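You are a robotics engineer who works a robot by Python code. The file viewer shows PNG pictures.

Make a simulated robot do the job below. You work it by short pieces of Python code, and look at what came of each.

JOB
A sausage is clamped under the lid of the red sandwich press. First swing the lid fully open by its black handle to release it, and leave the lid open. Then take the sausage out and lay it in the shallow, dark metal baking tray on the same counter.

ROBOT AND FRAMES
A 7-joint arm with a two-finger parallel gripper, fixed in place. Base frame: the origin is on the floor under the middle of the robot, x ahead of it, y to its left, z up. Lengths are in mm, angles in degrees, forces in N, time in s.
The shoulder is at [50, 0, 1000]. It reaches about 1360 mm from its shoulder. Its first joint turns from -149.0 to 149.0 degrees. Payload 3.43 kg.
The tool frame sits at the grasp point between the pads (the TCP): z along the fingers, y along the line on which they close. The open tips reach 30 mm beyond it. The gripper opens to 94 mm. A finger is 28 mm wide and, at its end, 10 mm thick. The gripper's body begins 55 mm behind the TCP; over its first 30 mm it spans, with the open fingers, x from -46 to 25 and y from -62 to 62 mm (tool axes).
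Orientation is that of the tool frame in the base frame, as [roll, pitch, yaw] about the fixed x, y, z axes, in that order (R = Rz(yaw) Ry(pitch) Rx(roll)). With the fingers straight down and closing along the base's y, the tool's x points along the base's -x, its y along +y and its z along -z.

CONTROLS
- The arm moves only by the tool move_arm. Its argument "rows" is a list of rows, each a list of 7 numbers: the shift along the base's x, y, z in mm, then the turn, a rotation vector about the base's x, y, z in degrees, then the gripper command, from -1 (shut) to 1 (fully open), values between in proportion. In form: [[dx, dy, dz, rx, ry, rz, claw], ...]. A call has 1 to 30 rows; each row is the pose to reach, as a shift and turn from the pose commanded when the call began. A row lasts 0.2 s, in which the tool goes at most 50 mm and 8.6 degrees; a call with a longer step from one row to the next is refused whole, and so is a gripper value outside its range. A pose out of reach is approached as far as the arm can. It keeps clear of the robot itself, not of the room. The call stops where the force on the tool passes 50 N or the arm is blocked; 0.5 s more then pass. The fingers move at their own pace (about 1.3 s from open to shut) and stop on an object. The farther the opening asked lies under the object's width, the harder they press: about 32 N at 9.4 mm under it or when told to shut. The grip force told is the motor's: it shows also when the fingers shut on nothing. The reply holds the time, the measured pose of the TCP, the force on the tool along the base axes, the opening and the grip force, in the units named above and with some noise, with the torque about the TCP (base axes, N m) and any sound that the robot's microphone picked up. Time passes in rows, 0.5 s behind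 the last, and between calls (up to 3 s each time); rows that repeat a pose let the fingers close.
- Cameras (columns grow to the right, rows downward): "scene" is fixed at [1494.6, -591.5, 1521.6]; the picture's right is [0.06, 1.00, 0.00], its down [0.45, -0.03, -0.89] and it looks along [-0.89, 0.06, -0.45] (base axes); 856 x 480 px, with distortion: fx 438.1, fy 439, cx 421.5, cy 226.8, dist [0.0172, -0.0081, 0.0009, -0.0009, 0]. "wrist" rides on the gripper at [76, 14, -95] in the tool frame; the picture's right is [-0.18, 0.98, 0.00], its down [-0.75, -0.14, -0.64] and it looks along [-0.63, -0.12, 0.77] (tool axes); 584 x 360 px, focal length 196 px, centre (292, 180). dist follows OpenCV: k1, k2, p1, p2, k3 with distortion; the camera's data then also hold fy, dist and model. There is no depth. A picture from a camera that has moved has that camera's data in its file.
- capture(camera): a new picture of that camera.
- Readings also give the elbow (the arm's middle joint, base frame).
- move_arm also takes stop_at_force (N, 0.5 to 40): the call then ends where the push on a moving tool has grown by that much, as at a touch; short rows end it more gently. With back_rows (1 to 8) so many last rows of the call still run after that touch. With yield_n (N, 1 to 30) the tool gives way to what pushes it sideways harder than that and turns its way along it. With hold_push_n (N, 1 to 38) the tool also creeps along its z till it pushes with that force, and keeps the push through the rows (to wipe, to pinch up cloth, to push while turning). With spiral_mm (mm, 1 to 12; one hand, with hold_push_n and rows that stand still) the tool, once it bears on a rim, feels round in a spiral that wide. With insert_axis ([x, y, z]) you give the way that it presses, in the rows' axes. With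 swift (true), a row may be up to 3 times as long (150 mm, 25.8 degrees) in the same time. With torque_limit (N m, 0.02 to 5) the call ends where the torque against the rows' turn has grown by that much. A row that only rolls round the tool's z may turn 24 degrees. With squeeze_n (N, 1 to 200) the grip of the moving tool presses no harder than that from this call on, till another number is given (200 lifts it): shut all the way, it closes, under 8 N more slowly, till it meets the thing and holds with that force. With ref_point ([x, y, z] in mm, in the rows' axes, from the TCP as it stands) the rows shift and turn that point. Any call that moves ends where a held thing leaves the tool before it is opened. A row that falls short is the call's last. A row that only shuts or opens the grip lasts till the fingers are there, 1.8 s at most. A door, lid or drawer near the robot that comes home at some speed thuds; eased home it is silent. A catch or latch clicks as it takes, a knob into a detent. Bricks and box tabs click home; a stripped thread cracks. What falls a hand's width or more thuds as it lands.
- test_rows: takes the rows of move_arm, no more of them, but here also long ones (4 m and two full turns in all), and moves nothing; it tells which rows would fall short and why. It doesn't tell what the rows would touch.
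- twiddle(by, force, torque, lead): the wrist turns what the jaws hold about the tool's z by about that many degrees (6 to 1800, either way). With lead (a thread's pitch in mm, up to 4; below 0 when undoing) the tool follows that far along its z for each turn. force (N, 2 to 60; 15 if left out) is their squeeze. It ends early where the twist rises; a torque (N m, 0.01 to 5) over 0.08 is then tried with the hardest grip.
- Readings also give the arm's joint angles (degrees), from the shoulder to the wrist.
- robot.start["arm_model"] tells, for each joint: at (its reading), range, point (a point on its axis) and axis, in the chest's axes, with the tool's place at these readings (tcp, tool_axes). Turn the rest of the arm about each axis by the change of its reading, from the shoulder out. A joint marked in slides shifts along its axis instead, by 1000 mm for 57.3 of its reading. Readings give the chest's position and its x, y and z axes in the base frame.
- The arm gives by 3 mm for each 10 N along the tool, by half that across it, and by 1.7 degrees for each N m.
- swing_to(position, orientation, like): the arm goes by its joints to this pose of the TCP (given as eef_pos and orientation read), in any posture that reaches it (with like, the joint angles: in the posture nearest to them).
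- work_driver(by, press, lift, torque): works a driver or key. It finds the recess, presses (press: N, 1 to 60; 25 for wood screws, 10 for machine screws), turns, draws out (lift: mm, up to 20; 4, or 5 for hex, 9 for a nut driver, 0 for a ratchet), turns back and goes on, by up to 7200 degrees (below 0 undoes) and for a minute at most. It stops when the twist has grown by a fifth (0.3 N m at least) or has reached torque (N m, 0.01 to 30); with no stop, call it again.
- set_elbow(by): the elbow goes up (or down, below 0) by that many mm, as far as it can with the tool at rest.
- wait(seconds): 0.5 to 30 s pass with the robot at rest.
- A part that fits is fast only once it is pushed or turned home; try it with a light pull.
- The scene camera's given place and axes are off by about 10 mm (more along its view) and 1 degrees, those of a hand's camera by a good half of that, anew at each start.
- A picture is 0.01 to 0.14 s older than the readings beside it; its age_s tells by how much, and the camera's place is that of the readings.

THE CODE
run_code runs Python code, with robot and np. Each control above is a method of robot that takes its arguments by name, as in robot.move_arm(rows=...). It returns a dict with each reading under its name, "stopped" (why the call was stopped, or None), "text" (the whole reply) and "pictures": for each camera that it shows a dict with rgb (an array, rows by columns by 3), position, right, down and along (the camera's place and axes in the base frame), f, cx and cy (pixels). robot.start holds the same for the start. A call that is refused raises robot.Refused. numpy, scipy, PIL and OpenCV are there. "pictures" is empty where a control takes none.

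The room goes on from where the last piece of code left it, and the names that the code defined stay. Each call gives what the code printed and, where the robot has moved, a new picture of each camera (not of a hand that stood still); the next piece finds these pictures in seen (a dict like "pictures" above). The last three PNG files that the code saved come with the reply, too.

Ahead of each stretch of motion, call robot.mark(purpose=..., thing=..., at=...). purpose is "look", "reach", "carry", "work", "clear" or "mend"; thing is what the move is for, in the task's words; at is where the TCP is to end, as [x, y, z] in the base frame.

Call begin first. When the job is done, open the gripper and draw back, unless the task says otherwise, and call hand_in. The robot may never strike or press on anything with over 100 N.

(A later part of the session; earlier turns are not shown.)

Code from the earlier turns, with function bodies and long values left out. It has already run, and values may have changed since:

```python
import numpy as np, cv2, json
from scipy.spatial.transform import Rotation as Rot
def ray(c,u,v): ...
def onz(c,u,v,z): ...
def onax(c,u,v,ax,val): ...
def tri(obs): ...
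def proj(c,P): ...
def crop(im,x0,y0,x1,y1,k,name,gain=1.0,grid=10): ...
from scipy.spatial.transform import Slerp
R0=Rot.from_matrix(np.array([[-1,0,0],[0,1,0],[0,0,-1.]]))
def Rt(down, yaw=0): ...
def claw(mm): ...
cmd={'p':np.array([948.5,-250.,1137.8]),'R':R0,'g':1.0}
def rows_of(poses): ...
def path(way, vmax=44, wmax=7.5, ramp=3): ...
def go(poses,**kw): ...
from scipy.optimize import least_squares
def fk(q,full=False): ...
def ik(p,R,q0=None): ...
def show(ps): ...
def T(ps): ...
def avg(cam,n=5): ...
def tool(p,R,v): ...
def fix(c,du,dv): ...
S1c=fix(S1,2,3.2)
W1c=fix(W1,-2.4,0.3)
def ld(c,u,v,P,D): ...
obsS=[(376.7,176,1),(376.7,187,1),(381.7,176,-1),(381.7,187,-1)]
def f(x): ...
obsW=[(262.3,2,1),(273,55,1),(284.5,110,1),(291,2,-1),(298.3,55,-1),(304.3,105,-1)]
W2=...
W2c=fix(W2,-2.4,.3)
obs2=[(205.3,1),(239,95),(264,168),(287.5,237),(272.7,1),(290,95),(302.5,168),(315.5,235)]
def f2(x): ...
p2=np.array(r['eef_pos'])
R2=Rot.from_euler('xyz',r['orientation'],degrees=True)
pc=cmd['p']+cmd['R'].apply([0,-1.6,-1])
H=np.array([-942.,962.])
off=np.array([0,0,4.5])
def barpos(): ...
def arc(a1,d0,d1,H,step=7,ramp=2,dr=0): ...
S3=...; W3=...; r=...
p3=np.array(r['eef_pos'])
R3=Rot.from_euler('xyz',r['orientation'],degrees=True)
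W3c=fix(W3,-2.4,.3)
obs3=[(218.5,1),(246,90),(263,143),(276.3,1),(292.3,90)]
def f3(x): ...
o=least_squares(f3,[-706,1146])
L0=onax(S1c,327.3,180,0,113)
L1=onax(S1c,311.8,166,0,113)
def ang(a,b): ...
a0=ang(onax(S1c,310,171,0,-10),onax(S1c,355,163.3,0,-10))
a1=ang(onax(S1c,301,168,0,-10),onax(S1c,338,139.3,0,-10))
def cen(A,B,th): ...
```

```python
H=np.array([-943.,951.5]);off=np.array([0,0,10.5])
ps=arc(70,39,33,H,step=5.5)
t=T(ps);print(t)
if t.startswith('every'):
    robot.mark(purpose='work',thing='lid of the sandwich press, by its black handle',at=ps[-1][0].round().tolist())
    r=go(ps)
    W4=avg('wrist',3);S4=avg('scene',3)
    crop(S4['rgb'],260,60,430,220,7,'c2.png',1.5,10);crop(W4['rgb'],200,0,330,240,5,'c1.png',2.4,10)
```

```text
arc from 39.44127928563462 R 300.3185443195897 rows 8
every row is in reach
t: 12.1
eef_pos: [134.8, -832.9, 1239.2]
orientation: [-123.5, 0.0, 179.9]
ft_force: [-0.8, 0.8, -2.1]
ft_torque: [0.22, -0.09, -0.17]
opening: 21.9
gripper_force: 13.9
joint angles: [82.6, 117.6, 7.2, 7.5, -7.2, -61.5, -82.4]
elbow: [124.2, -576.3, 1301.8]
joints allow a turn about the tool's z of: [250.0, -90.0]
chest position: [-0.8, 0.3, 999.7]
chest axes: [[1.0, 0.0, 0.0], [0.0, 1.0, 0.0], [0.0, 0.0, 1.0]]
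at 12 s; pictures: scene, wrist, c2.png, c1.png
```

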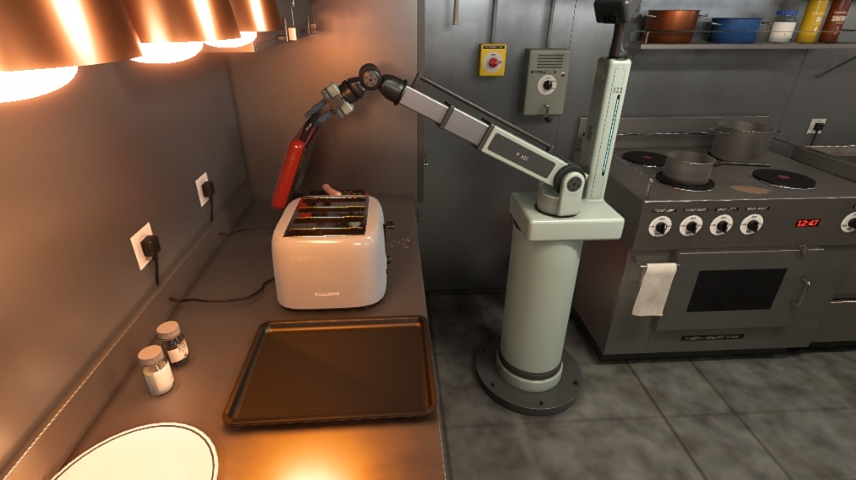

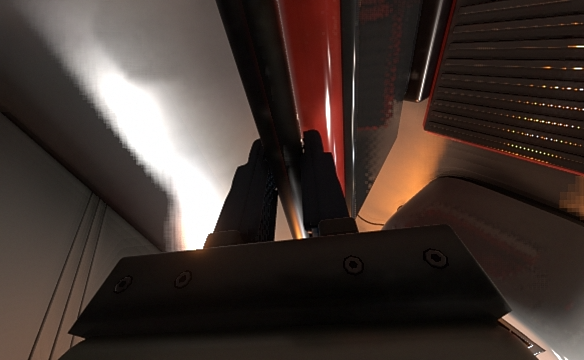

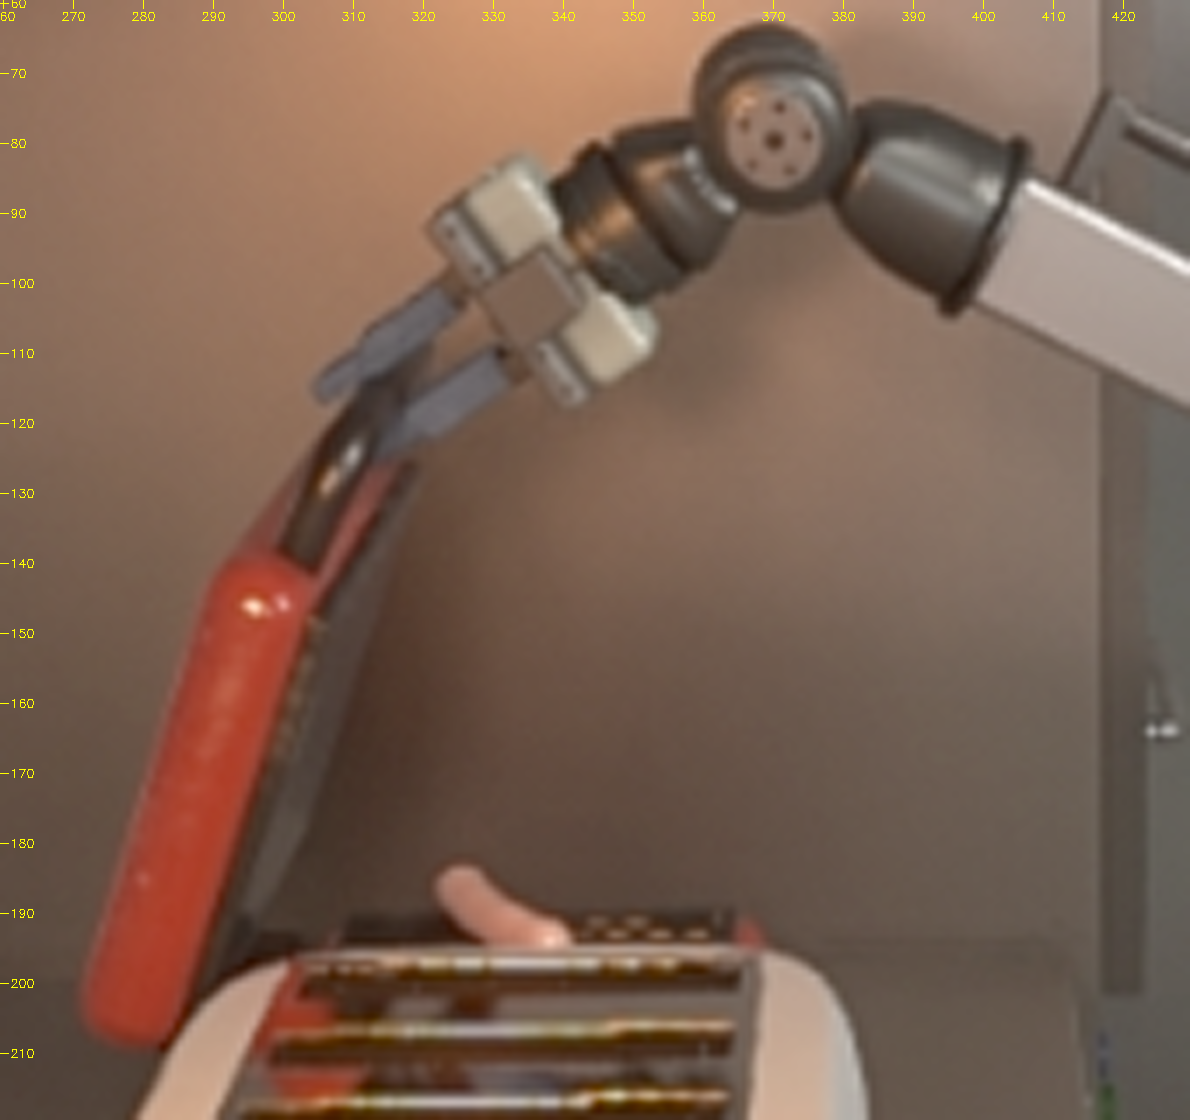

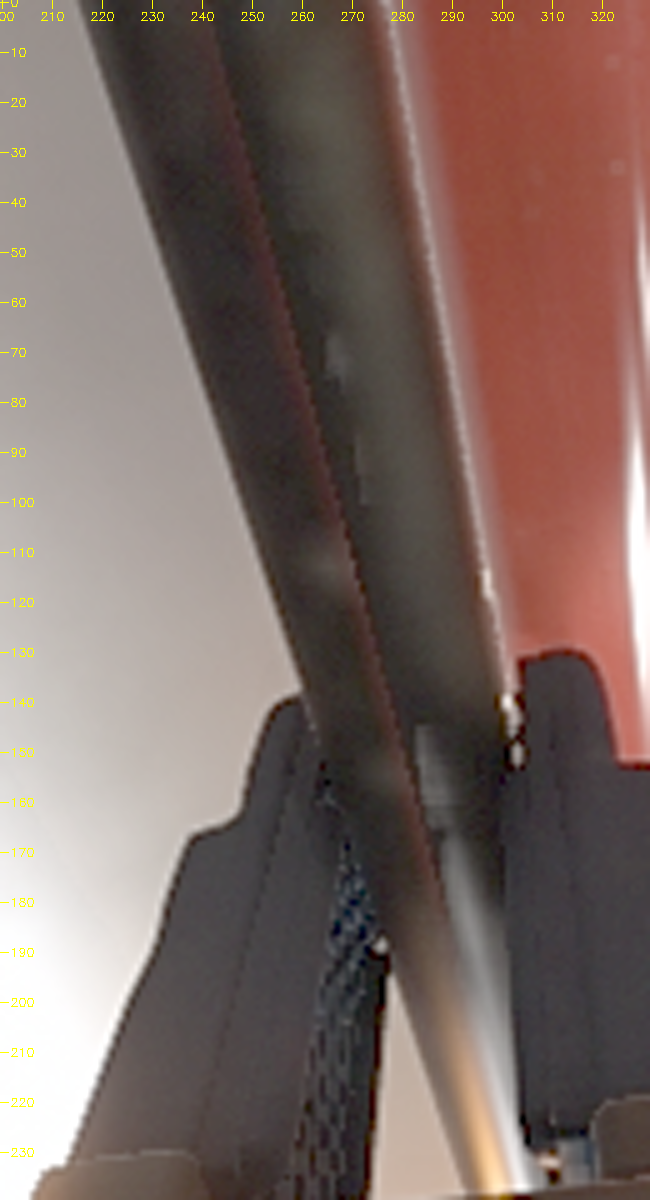

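```python
off=np.array([0,0,8.5])
ps=arc(92,33,29,H,step=5.5)
t=T(ps);print(t)
if t.startswith('every'):
    robot.mark(purpose='work',thing='lid of the sandwich press, by its black handle',at=ps[-1][0].round().tolist())
    r=go(ps)
    if r['stopped'] is None and np.linalg.norm(r['ft_force'])<7:
        ps=arc(118,29,27,H,step=2,ramp=1)
        t=T(ps);print(t)
        robot.mark(purpose='work',thing='lid of the sandwich press, by its black handle',at=ps[-1][0].round().tolist())
        r=go(ps,stop_at_force=6)
    W5=avg('wrist',3);S5=avg('scene',3)
    crop(S5['rgb'],210,50,410,220,7,'c2.png',1.5,10);crop(W5['rgb'],200,0,330,240,5,'c1.png',2.4,10)
    v=barpos()[1:]-H;print(np.degrees(np.arctan2(v[1],v[0])),np.linalg.norm(v))
```

```text
arc from 69.77158349149548 R 301.9182145507532 rows 6
every row is in reach
t: 13.7
eef_pos: [135.1, -947.0, 1256.1]
orientation: [-119.3, 0.1, 179.7]
ft_force: [-3.3, 0.0, -0.3]
ft_torque: [0.12, -0.05, -0.08]
opening: 21.9
gripper_force: 13.9
joint angles: [83.6, 114.5, 10.0, 10.3, -7.1, -54.2, -82.4]
elbow: [124.6, -683.0, 1311.3]
joints allow a turn about the tool's z of: [250.0, -90.0]
chest position: [-0.9, 0.3, 999.7]
chest axes: [[1.0, 0.0, 0.0001], [0.0, 1.0, 0.0], [-0.0001, 0.0, 1.0]]
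arc from 92.0 R 301.9182145507529 rows 14
every row is in reach
t: 17.6
eef_pos: [134.8, -1020.0, 1243.1]
orientation: [-118.5, 0.4, 179.9]
ft_force: [-1.2, 1.9, -2.7]
ft_torque: [0.06, -0.04, 0.02]
opening: 21.9
gripper_force: 14.4
joint angles: [84.2, 111.7, 11.7, 12.0, -6.5, -50.4, -82.7]
elbow: [126.9, -751.5, 1301.1]
joints allow a turn about the tool's z of: [250.0, -90.0]
chest position: [-0.8, 0.3, 999.7]
chest axes: [[1.0, 0.0, 0.0], [0.0, 1.0, 0.0], [0.0, 0.0, 1.0]]
stopped in row 9: the force on the tool changed by as much as was asked; the commanded pose now lies on the row's line, as far along as the tool got
106.37085898578275 299.6946336882588
at 18 s; pictures: scene, wrist, c2.png, c1.png
```

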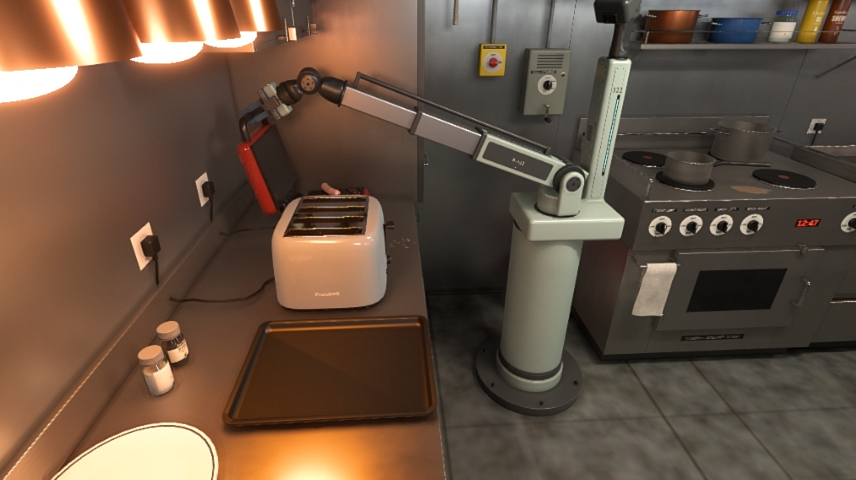

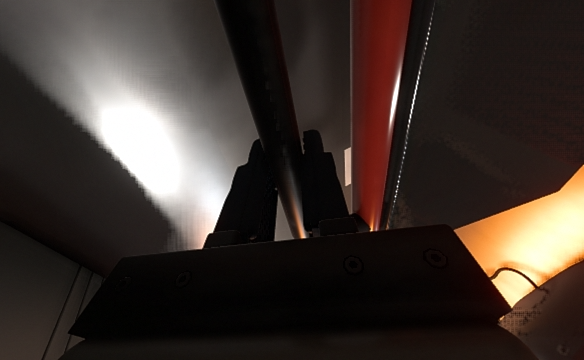

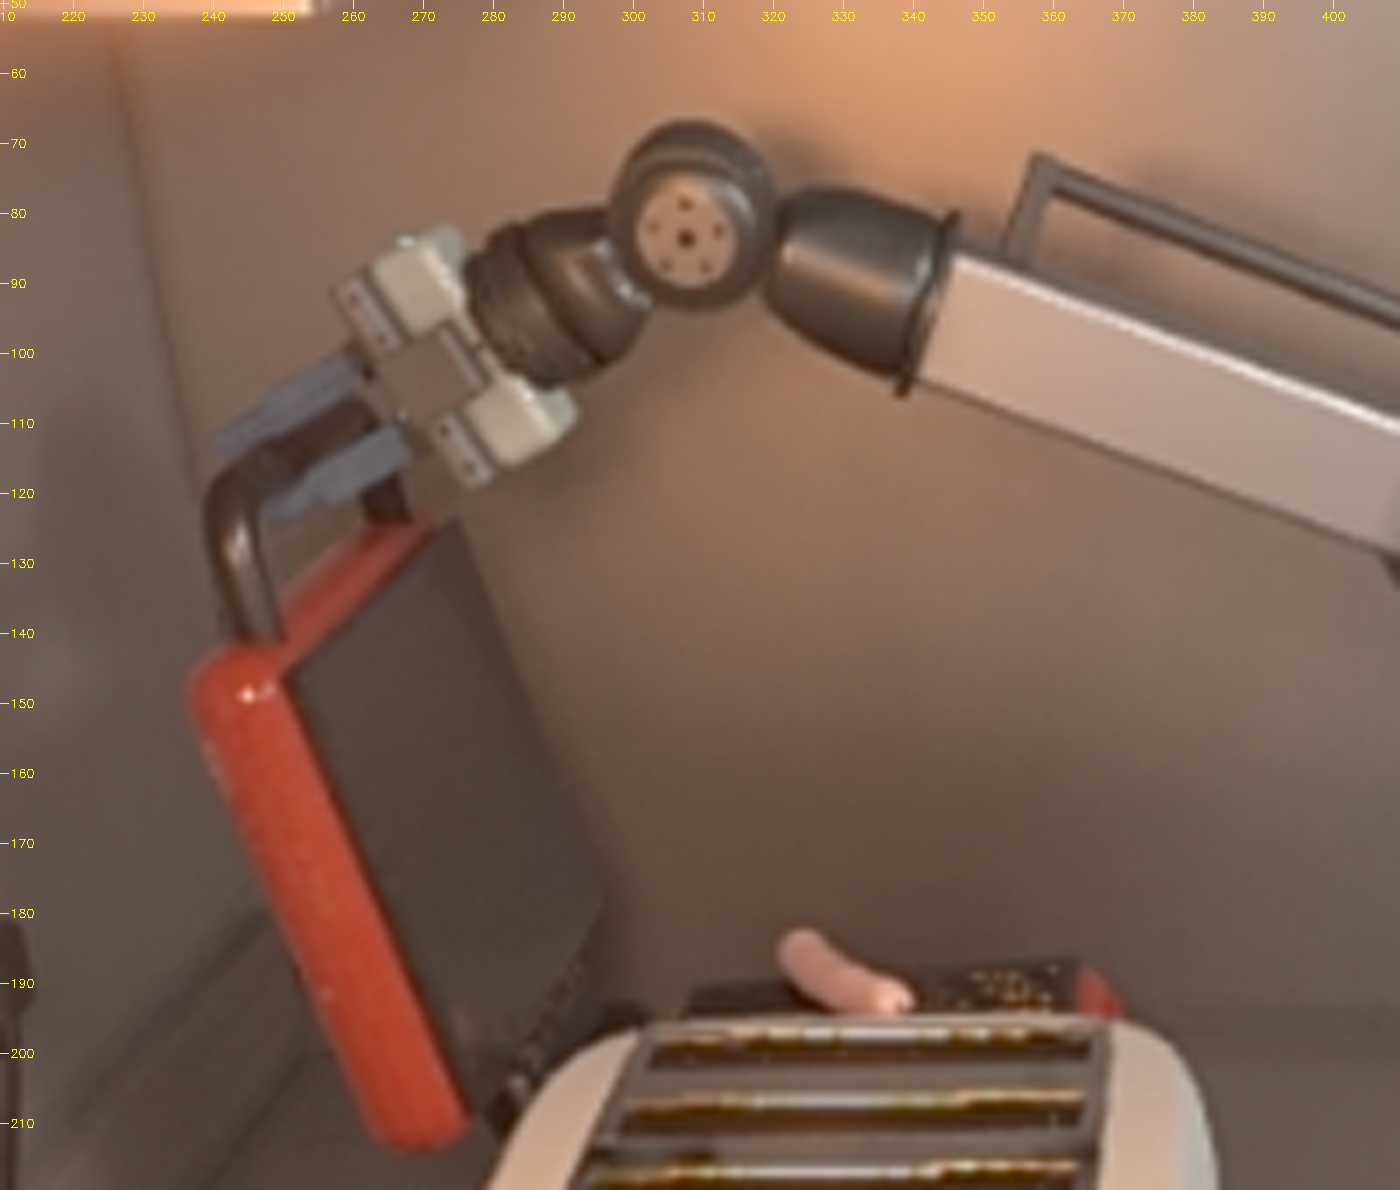

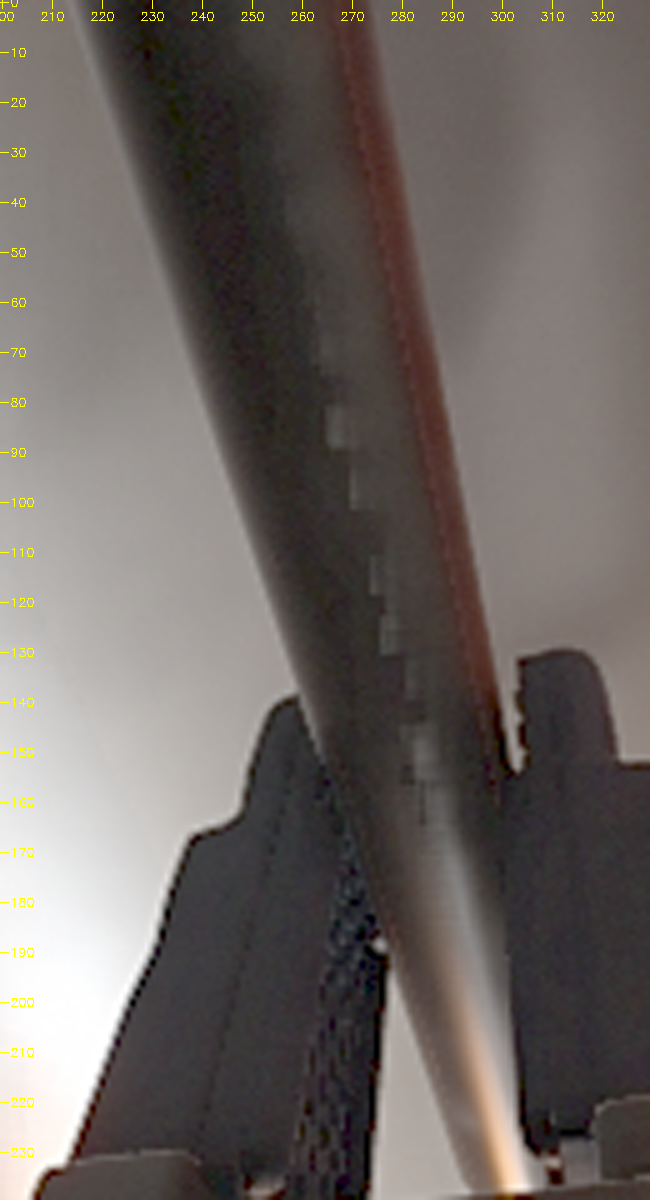

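```python
crop(S4['rgb'],295,175,385,205,16,'c1.png',2.0,5);crop(S5['rgb'],295,175,385,205,16,'c2.png',2.0,5)
for S in(S3,S4,S5):
    g=S['rgb'].astype(float).mean(2);out=[]
    for u in (312,316,345,350,355,359):
        col=g[183:196,u-1:u+2].mean(1);d=np.diff(col);i=np.argmin(d);w=np.clip(-d[max(i-1,0):i+2],0,None)
        out.append(183.5+(np.arange(max(i-1,0),max(i-1,0)+len(w))*w).sum()/w.sum())
    print(np.array(out))
```

```text
[193.1  189.65 192.25 192.18 189.76 193.5 ]
[190.33 190.45 191.97 192.   189.63 193.5 ]
[190.26 189.76 187.85 189.5  192.5  192.5 ]
at 18 s; pictures: c1.png, c2.png
```

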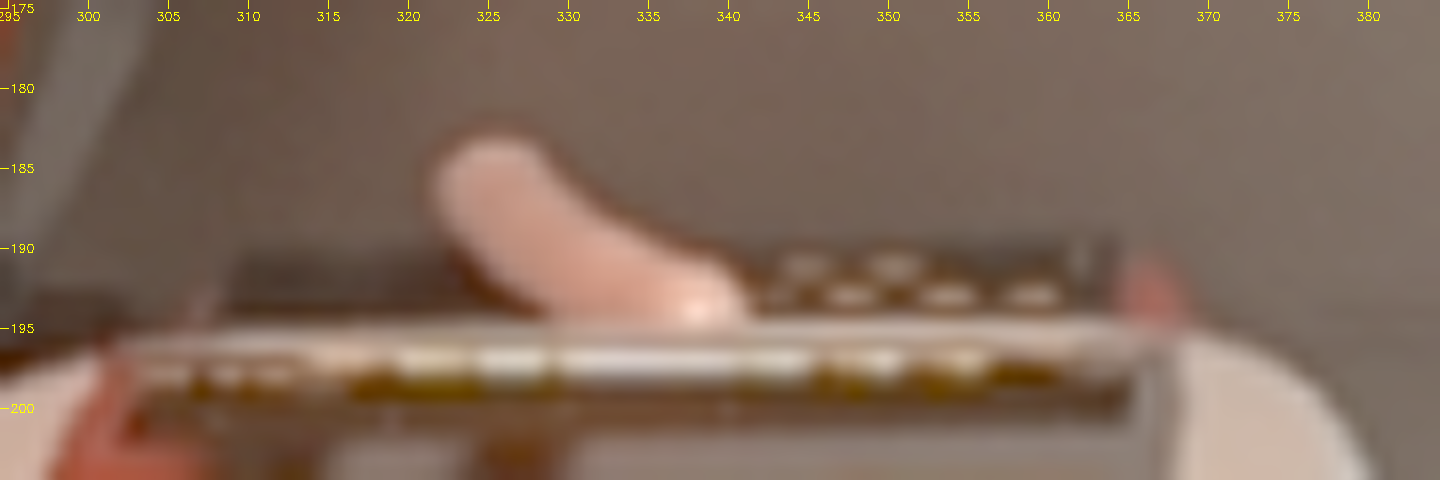

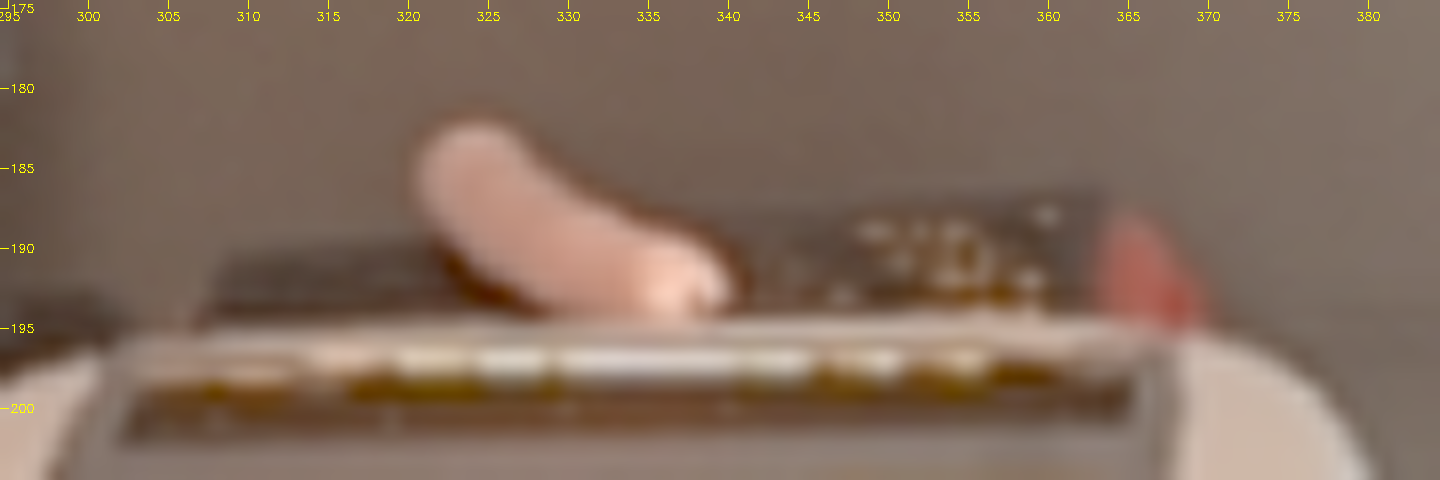

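```python
cmd['R']=Rt(28.4)
ps=arc(103.1,28.4,28.4,H,step=1.0,ramp=1,dr=0.8)
robot.mark(purpose='mend',thing='sandwich press: set its front down again, lid on its stop',at=ps[-1][0].round().tolist())
r=go(ps)
S6=avg('scene',5)
crop(S6['rgb'],295,175,385,205,16,'c1.png',2.0,5)
for z in(950,955,960):print(z,[onz(S1c,u,v,z) for u,v in[(325.5,186.5),(330.5,191.5),(338,193.7)]])
for z in(935,940,945):print(z,[onz(S1c,u,v,z) for u,v in[(309,190.5),(364,189.3)]],[onz(W3c,u,v,z) for u,v in[(318,128),(419,161),(448,22)]])
```

```text
arc from 106.37145081999115 R 299.70903498673374 rows 4
t: 18.9
eef_pos: [136.3, -1004.7, 1248.4]
orientation: [-117.8, 0.3, 179.9]
ft_force: [-0.4, 2.8, -3.8]
ft_torque: [-0.06, -0.23, 0.03]
opening: 21.9
gripper_force: 14.4
joint angles: [84.1, 112.3, 11.3, 11.6, -6.8, -50.4, -82.7]
elbow: [127.9, -735.7, 1305.4]
joints allow a turn about the tool's z of: [250.0, -90.0]
chest position: [-0.8, 0.3, 999.7]
chest axes: [[1.0, 0.0, 0.0], [0.0, 1.0, 0.0], [0.0, 0.0, 1.0]]
950 [array([ -16.95, -851.59,  950.  ]), array([  33.74, -827.3 ,  950.  ]), array([  56.35, -798.6 ,  950.  ])]
955 [array([  -3.72, -849.32,  955.  ]), array([  46.52, -825.24,  955.  ]), array([  68.93, -796.79,  955.  ])]
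960 [array([   9.5 , -847.04,  960.  ]), array([  59.3 , -823.18,  960.  ]), array([  81.51, -794.98,  960.  ])]
935 [array([ -19.52, -912.79,  935.  ]), array([ -18.77, -713.69,  935.  ])] [array([ 250.26, -900.63,  935.  ]), array([ 250.56, -699.77,  935.  ]), array([  92.37, -709.2 ,  935.  ])]
940 [array([  -6.61, -910.05,  940.  ]), array([  -5.87, -712.65,  940.  ])] [array([ 246.69, -895.31,  940.  ]), array([ 246.99, -698.25,  940.  ]), array([  91.78, -707.5 ,  940.  ])]
945 [array([   6.29, -907.32,  945.  ]), array([   7.03, -711.61,  945.  ])] [array([ 243.11, -889.99,  945.  ]), array([ 243.41, -696.73,  945.  ]), array([  91.19, -705.8 ,  945.  ])]
at 19 s; pictures: scene, wrist, c1.png
```

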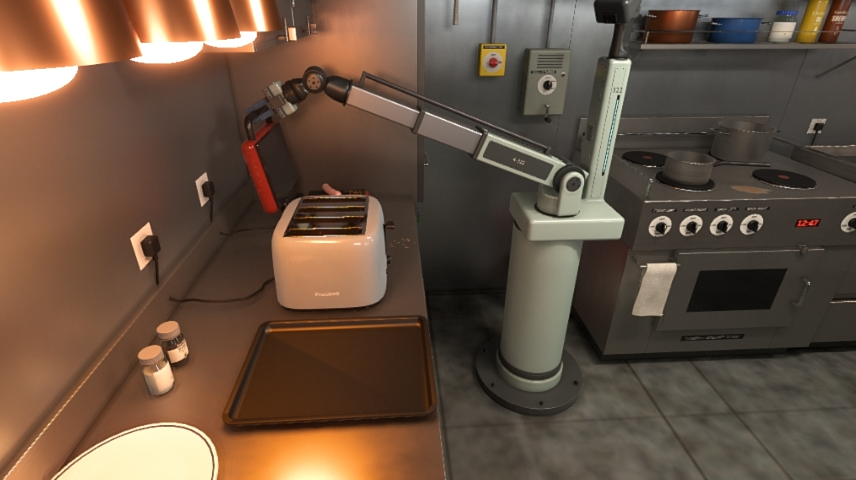

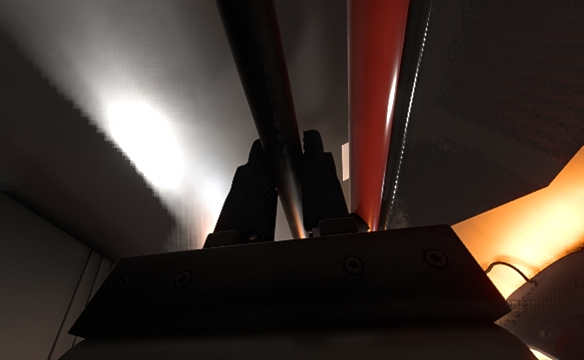

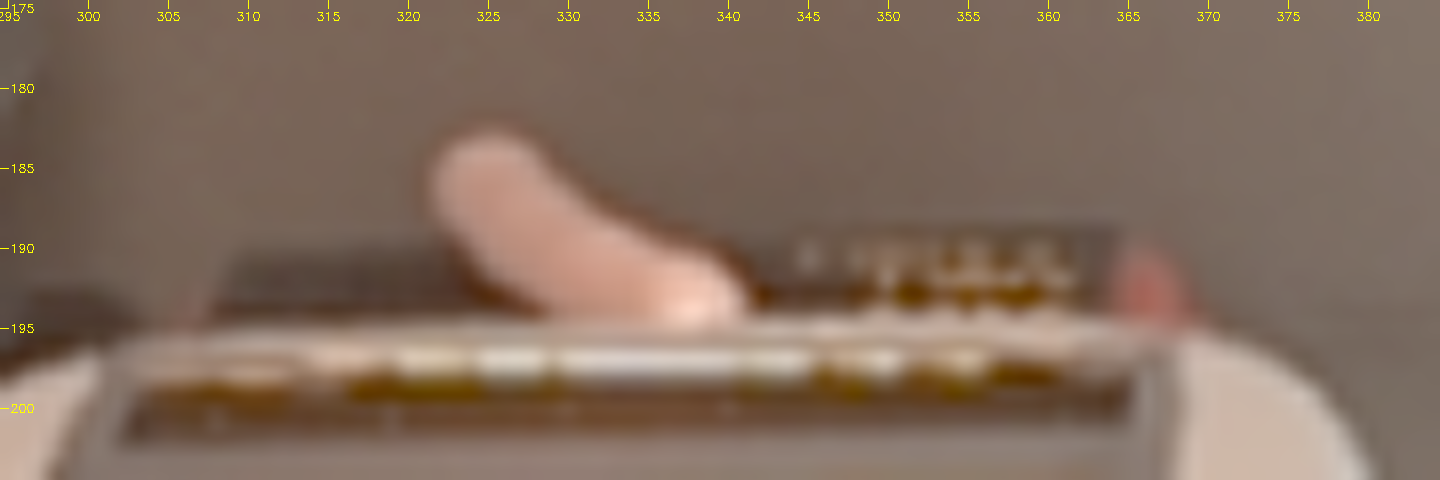

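```python
def Rs(yaw,lean): return Rot.from_euler('z',yaw,degrees=True)*Rot.from_euler('y',lean,degrees=True)*R0
def box(x0,x1,y0,y1,z0,z1): return [[x,y,z] for x in(x0,x1) for y in(y0,(y0+y1)/2,y1) for z in(z0,z1)]
def hand(op):
    h=op/2+2
    return np.array(box(-14,14,-h-10,h+10,10,30)+box(-14,14,-h-18,h+18,-55,10)+box(-46,25,-62,62,-85,-55)+box(-35,35,-70,70,-115,-85)+box(56,96,-8,36,-118,-80)+box(-50,50,-50,50,-245,-155))
def clear(ps):
    a=np.radians(100);ud=np.array([np.cos(a),np.sin(a)]);nd=np.array([np.sin(a),-np.cos(a)])
    for i,(p,R,g) in enumerate(ps):
        P=np.array(p)+R.apply(hand((g+1)*47));Q=P[:,1:]-H;al=Q@ud;n=Q@nd
        lid=np.hypot(np.clip(al-255,0,None),np.clip(n-5,0,None)).min()
        cab=np.hypot(np.clip(P[:,1]+810,0,None),np.clip(1445-P[:,2],0,None)).min()
        lo=np.array([380,-880,880]);hi=np.array([660,-595,1100]);to=np.linalg.norm(np.clip(lo-P,0,None)+np.clip(P-hi,0,None),axis=1).min()
        print(i+1,np.round(p),'minx %.0f minz %.0f lid %.0f cab %.0f toaster %.0f'%(P[:,0].min(),P[:,2].min(),lid,cab,to))
Rsa=Rs(35,30);zs=Rsa.apply([0,0,1]);sc=np.array([37,-825,954.])
pgs=sc-19*zs;pre=pgs-95*zs
p0=cmd['p']+[0,3,0.5];Rc=cmd['R'];zc=Rc.apply([0,0,1])
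rel=[(p0,Rc,-1),(p0,Rc,claw(42))]
sv=dict(cmd);cmd.update(p=p0,g=claw(42))
sl=Slerp([0,1],Rot.concatenate([Rc,Rsa]))
ps=path([(p0-48*zc,Rc,claw(42)),([130,-885,1245],sl(0.15),claw(46)),([105,-815,1150],sl(0.62),claw(52)),(pre,Rsa,claw(54))],vmax=36,ramp=2)
cmd.update(sv)
clear(ps+[(pgs,Rsa,claw(54))]);print(T(rel+ps+[(pgs,Rsa,claw(54))]));show(ps[-1:]+[(pgs,Rsa,0)])
```

```text
1 [ 135. -989. 1257.] minx 39 minz 1214 lid 13 cab 30 toaster 239
2 [ 135. -964. 1270.] minx 39 minz 1227 lid 25 cab 40 toaster 245
3 [ 134. -929. 1269.] minx 37 minz 1224 lid 50 cab 51 toaster 248
4 [ 131. -897. 1253.] minx 34 minz 1207 lid 68 cab 59 toaster 245
5 [ 128. -870. 1233.] minx 31 minz 1185 lid 77 cab 74 toaster 243
6 [ 122. -848. 1212.] minx 27 minz 1164 lid 87 cab 87 toaster 244
7 [ 116. -833. 1191.] minx 24 minz 1142 lid 97 cab 96 toaster 244
8 [ 110. -822. 1168.] minx 22 minz 1120 lid 103 cab 92 toaster 232
9 [ 103. -813. 1143.] minx 21 minz 1098 lid 106 cab 91 toaster 218
10 [  97. -805. 1116.] minx 22 minz 1074 lid 108 cab 100 toaster 208
11 [  91. -799. 1088.] minx 24 minz 1049 lid 110 cab 120 toaster 198
12 [  86. -795. 1064.] minx 26 minz 1030 lid 110 cab 143 toaster 186
13 [  84. -792. 1053.] minx 28 minz 1020 lid 111 cab 157 toaster 180
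14 [  45. -820.  970.] minx -11 minz 937 lid 70 cab 237 toaster 180
every row is in reach
1 [  83.69 -792.31 1052.73] [  81.06  106.89    7.95    7.95  -26.71  -92.38 -120.65]
2 [  44.78 -819.55  970.45] [  84.25  100.62    8.      8.    -25.95  -85.38 -120.65]
at 19 s; pictures: scene, wrist
```

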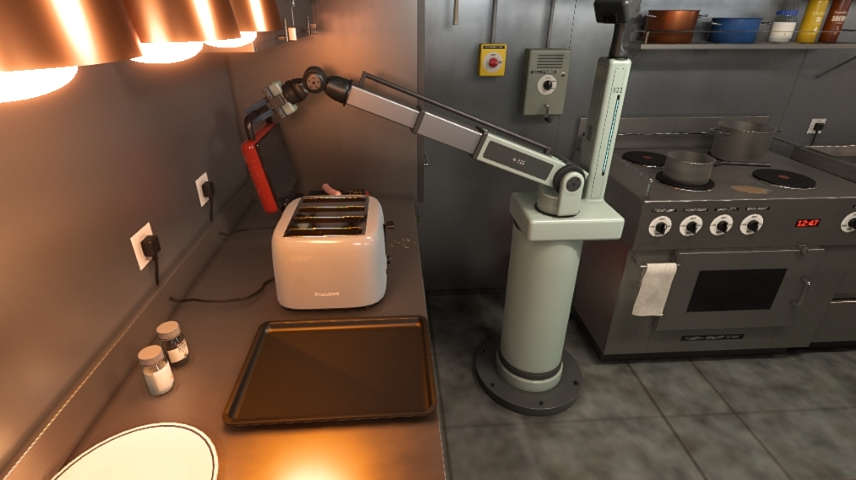

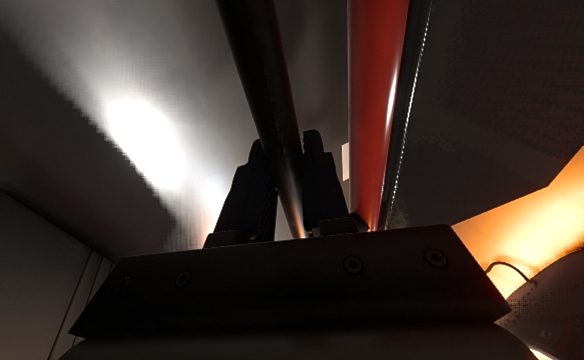

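```python
robot.mark(purpose='clear',thing='black handle of the sandwich press',at=p0.round().tolist())
r=go(rel)
S7=avg('scene',5);W7=avg('wrist',3)
crop(S7['rgb'],210,50,410,220,7,'c2.png',1.5,10);crop(S7['rgb'],295,175,385,205,16,'c1.png',2.0,5)
```

```text
t: 20.0
eef_pos: [135.6, -1002.1, 1250.6]
orientation: [-117.7, 0.3, 179.9]
ft_force: [-0.7, 1.3, -0.3]
ft_torque: [-0.02, 0.02, -0.02]
opening: 42.0
gripper_force: 0.0
joint angles: [84.1, 112.5, 11.2, 11.5, -6.8, -50.5, -82.7]
elbow: [124.7, -731.7, 1302.9]
joints allow a turn about the tool's z of: [250.0, -90.0]
chest position: [-0.8, 0.3, 999.7]
chest axes: [[1.0, 0.0, 0.0], [0.0, 1.0, 0.0], [0.0, 0.0, 1.0]]
at 20 s; pictures: scene, wrist, c2.png, c1.png
```

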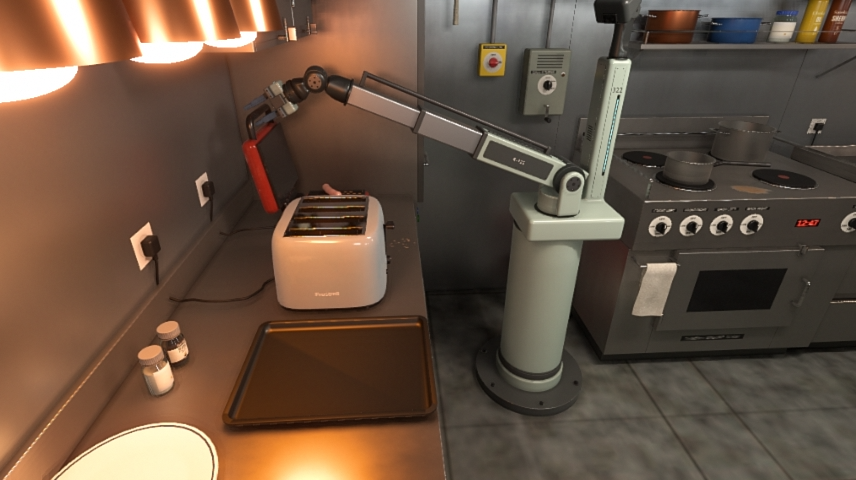

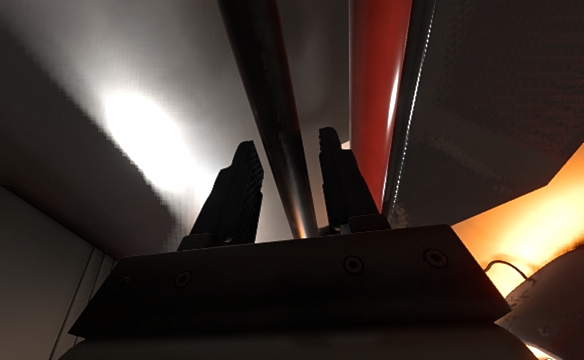

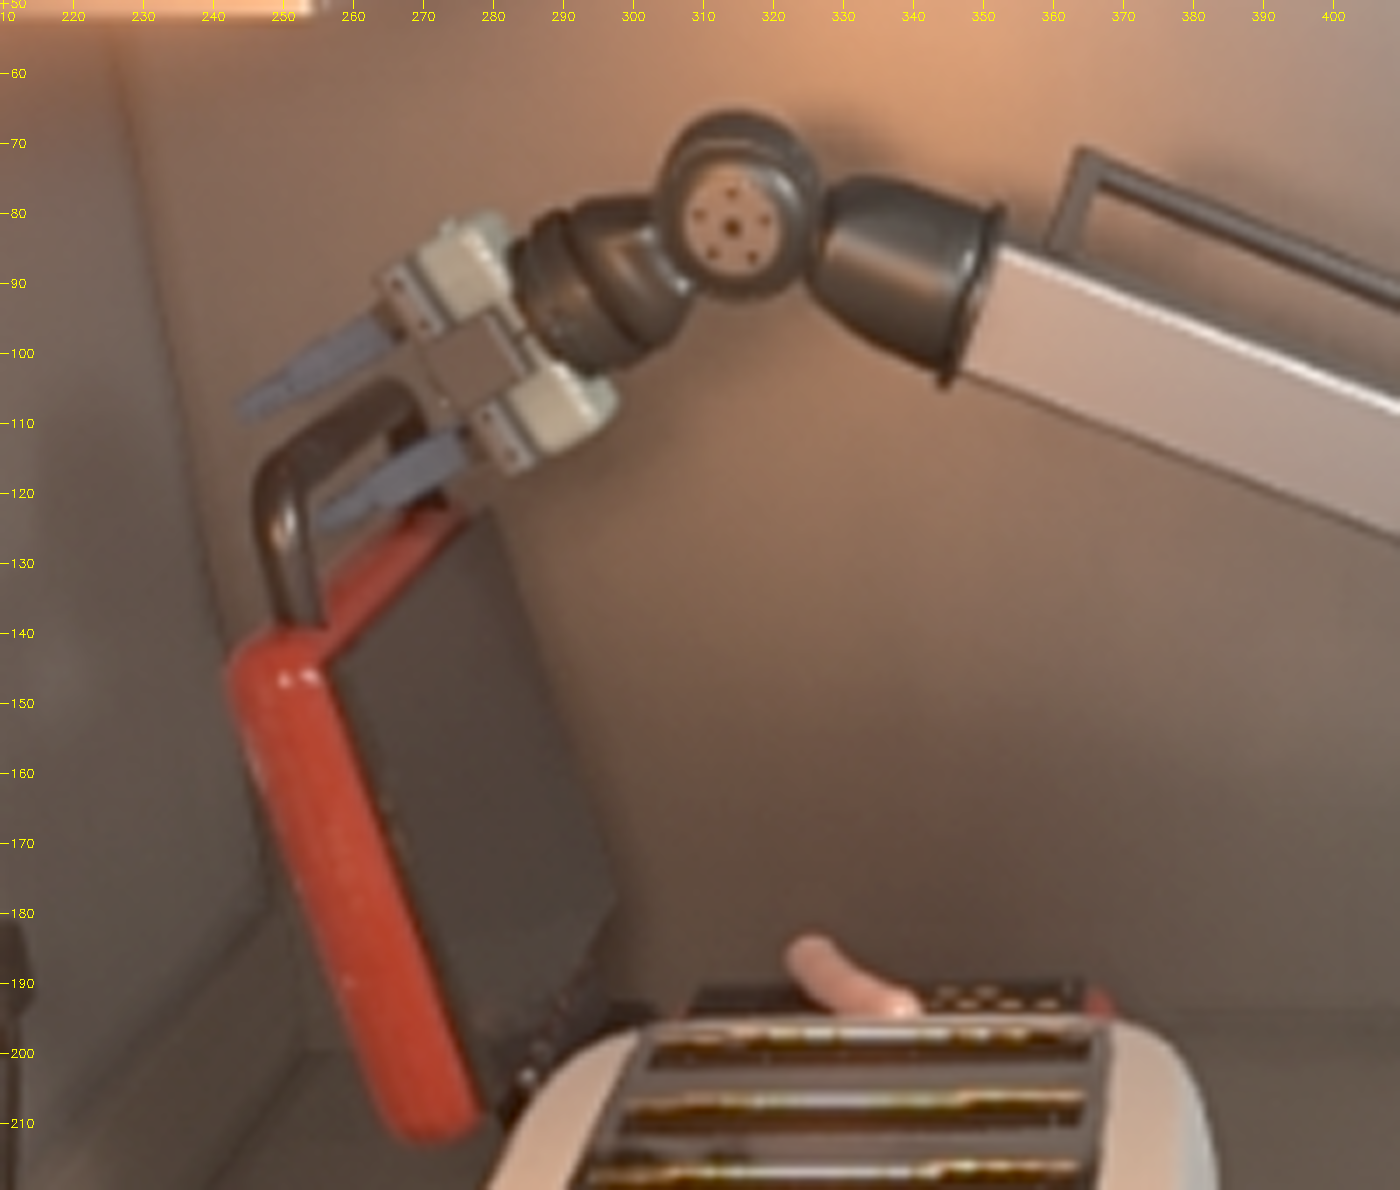

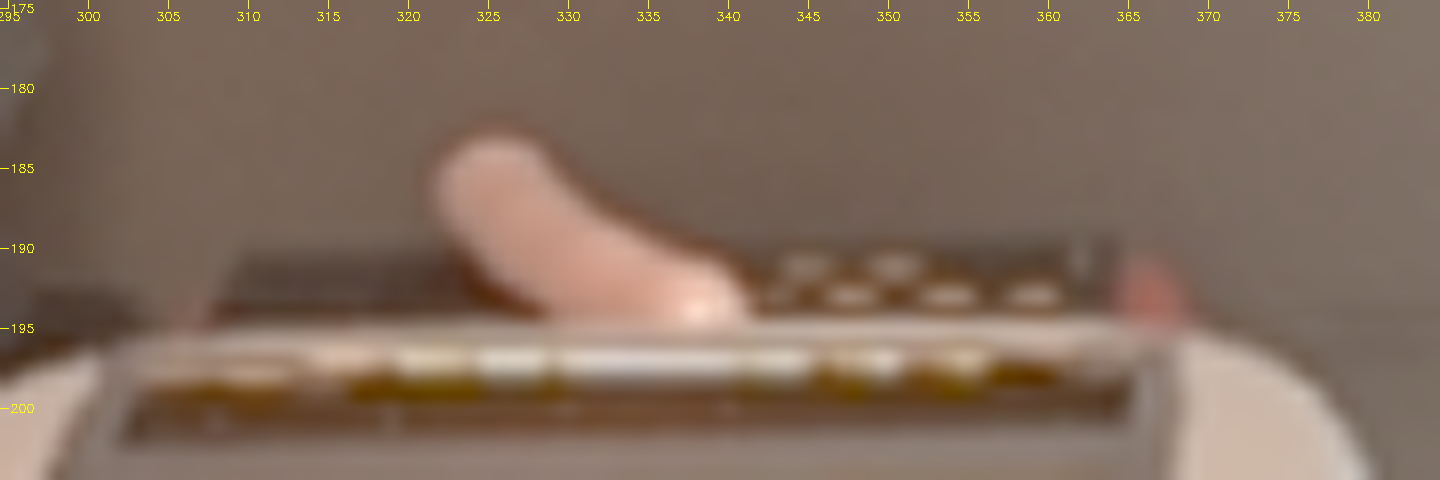

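```python
t=T(ps);print(t)
if t.startswith('every'):
    robot.mark(purpose='reach',thing='sausage',at=pre.round().tolist())
    r=go(ps)
    S8=avg('scene',5);W8=avg('wrist',5)
    crop(W8['rgb'],170,0,420,220,5,'c1.png',1.6,10);crop(S8['rgb'],290,120,400,210,12,'c2.png',1.6,10)
```

```text
every row is in reach
t: 23.3
eef_pos: [84.7, -793.7, 1053.4]
orientation: [-179.4, -29.9, -145.2]
ft_force: [-0.3, 0.2, 0.1]
ft_torque: [-0.01, 0.0, -0.01]
opening: 54.2
gripper_force: 0.1
joint angles: [81.1, 107.0, 7.8, 8.1, -26.4, -92.1, -120.7]
elbow: [150.5, -639.5, 1196.5]
joints allow a turn about the tool's z of: [290.0, -50.0]
chest position: [-0.8, 0.3, 999.7]
chest axes: [[1.0, 0.0, 0.0], [0.0, 1.0, 0.0], [0.0, 0.0, 1.0]]
at 23 s; pictures: scene, wrist, c1.png, c2.png
```

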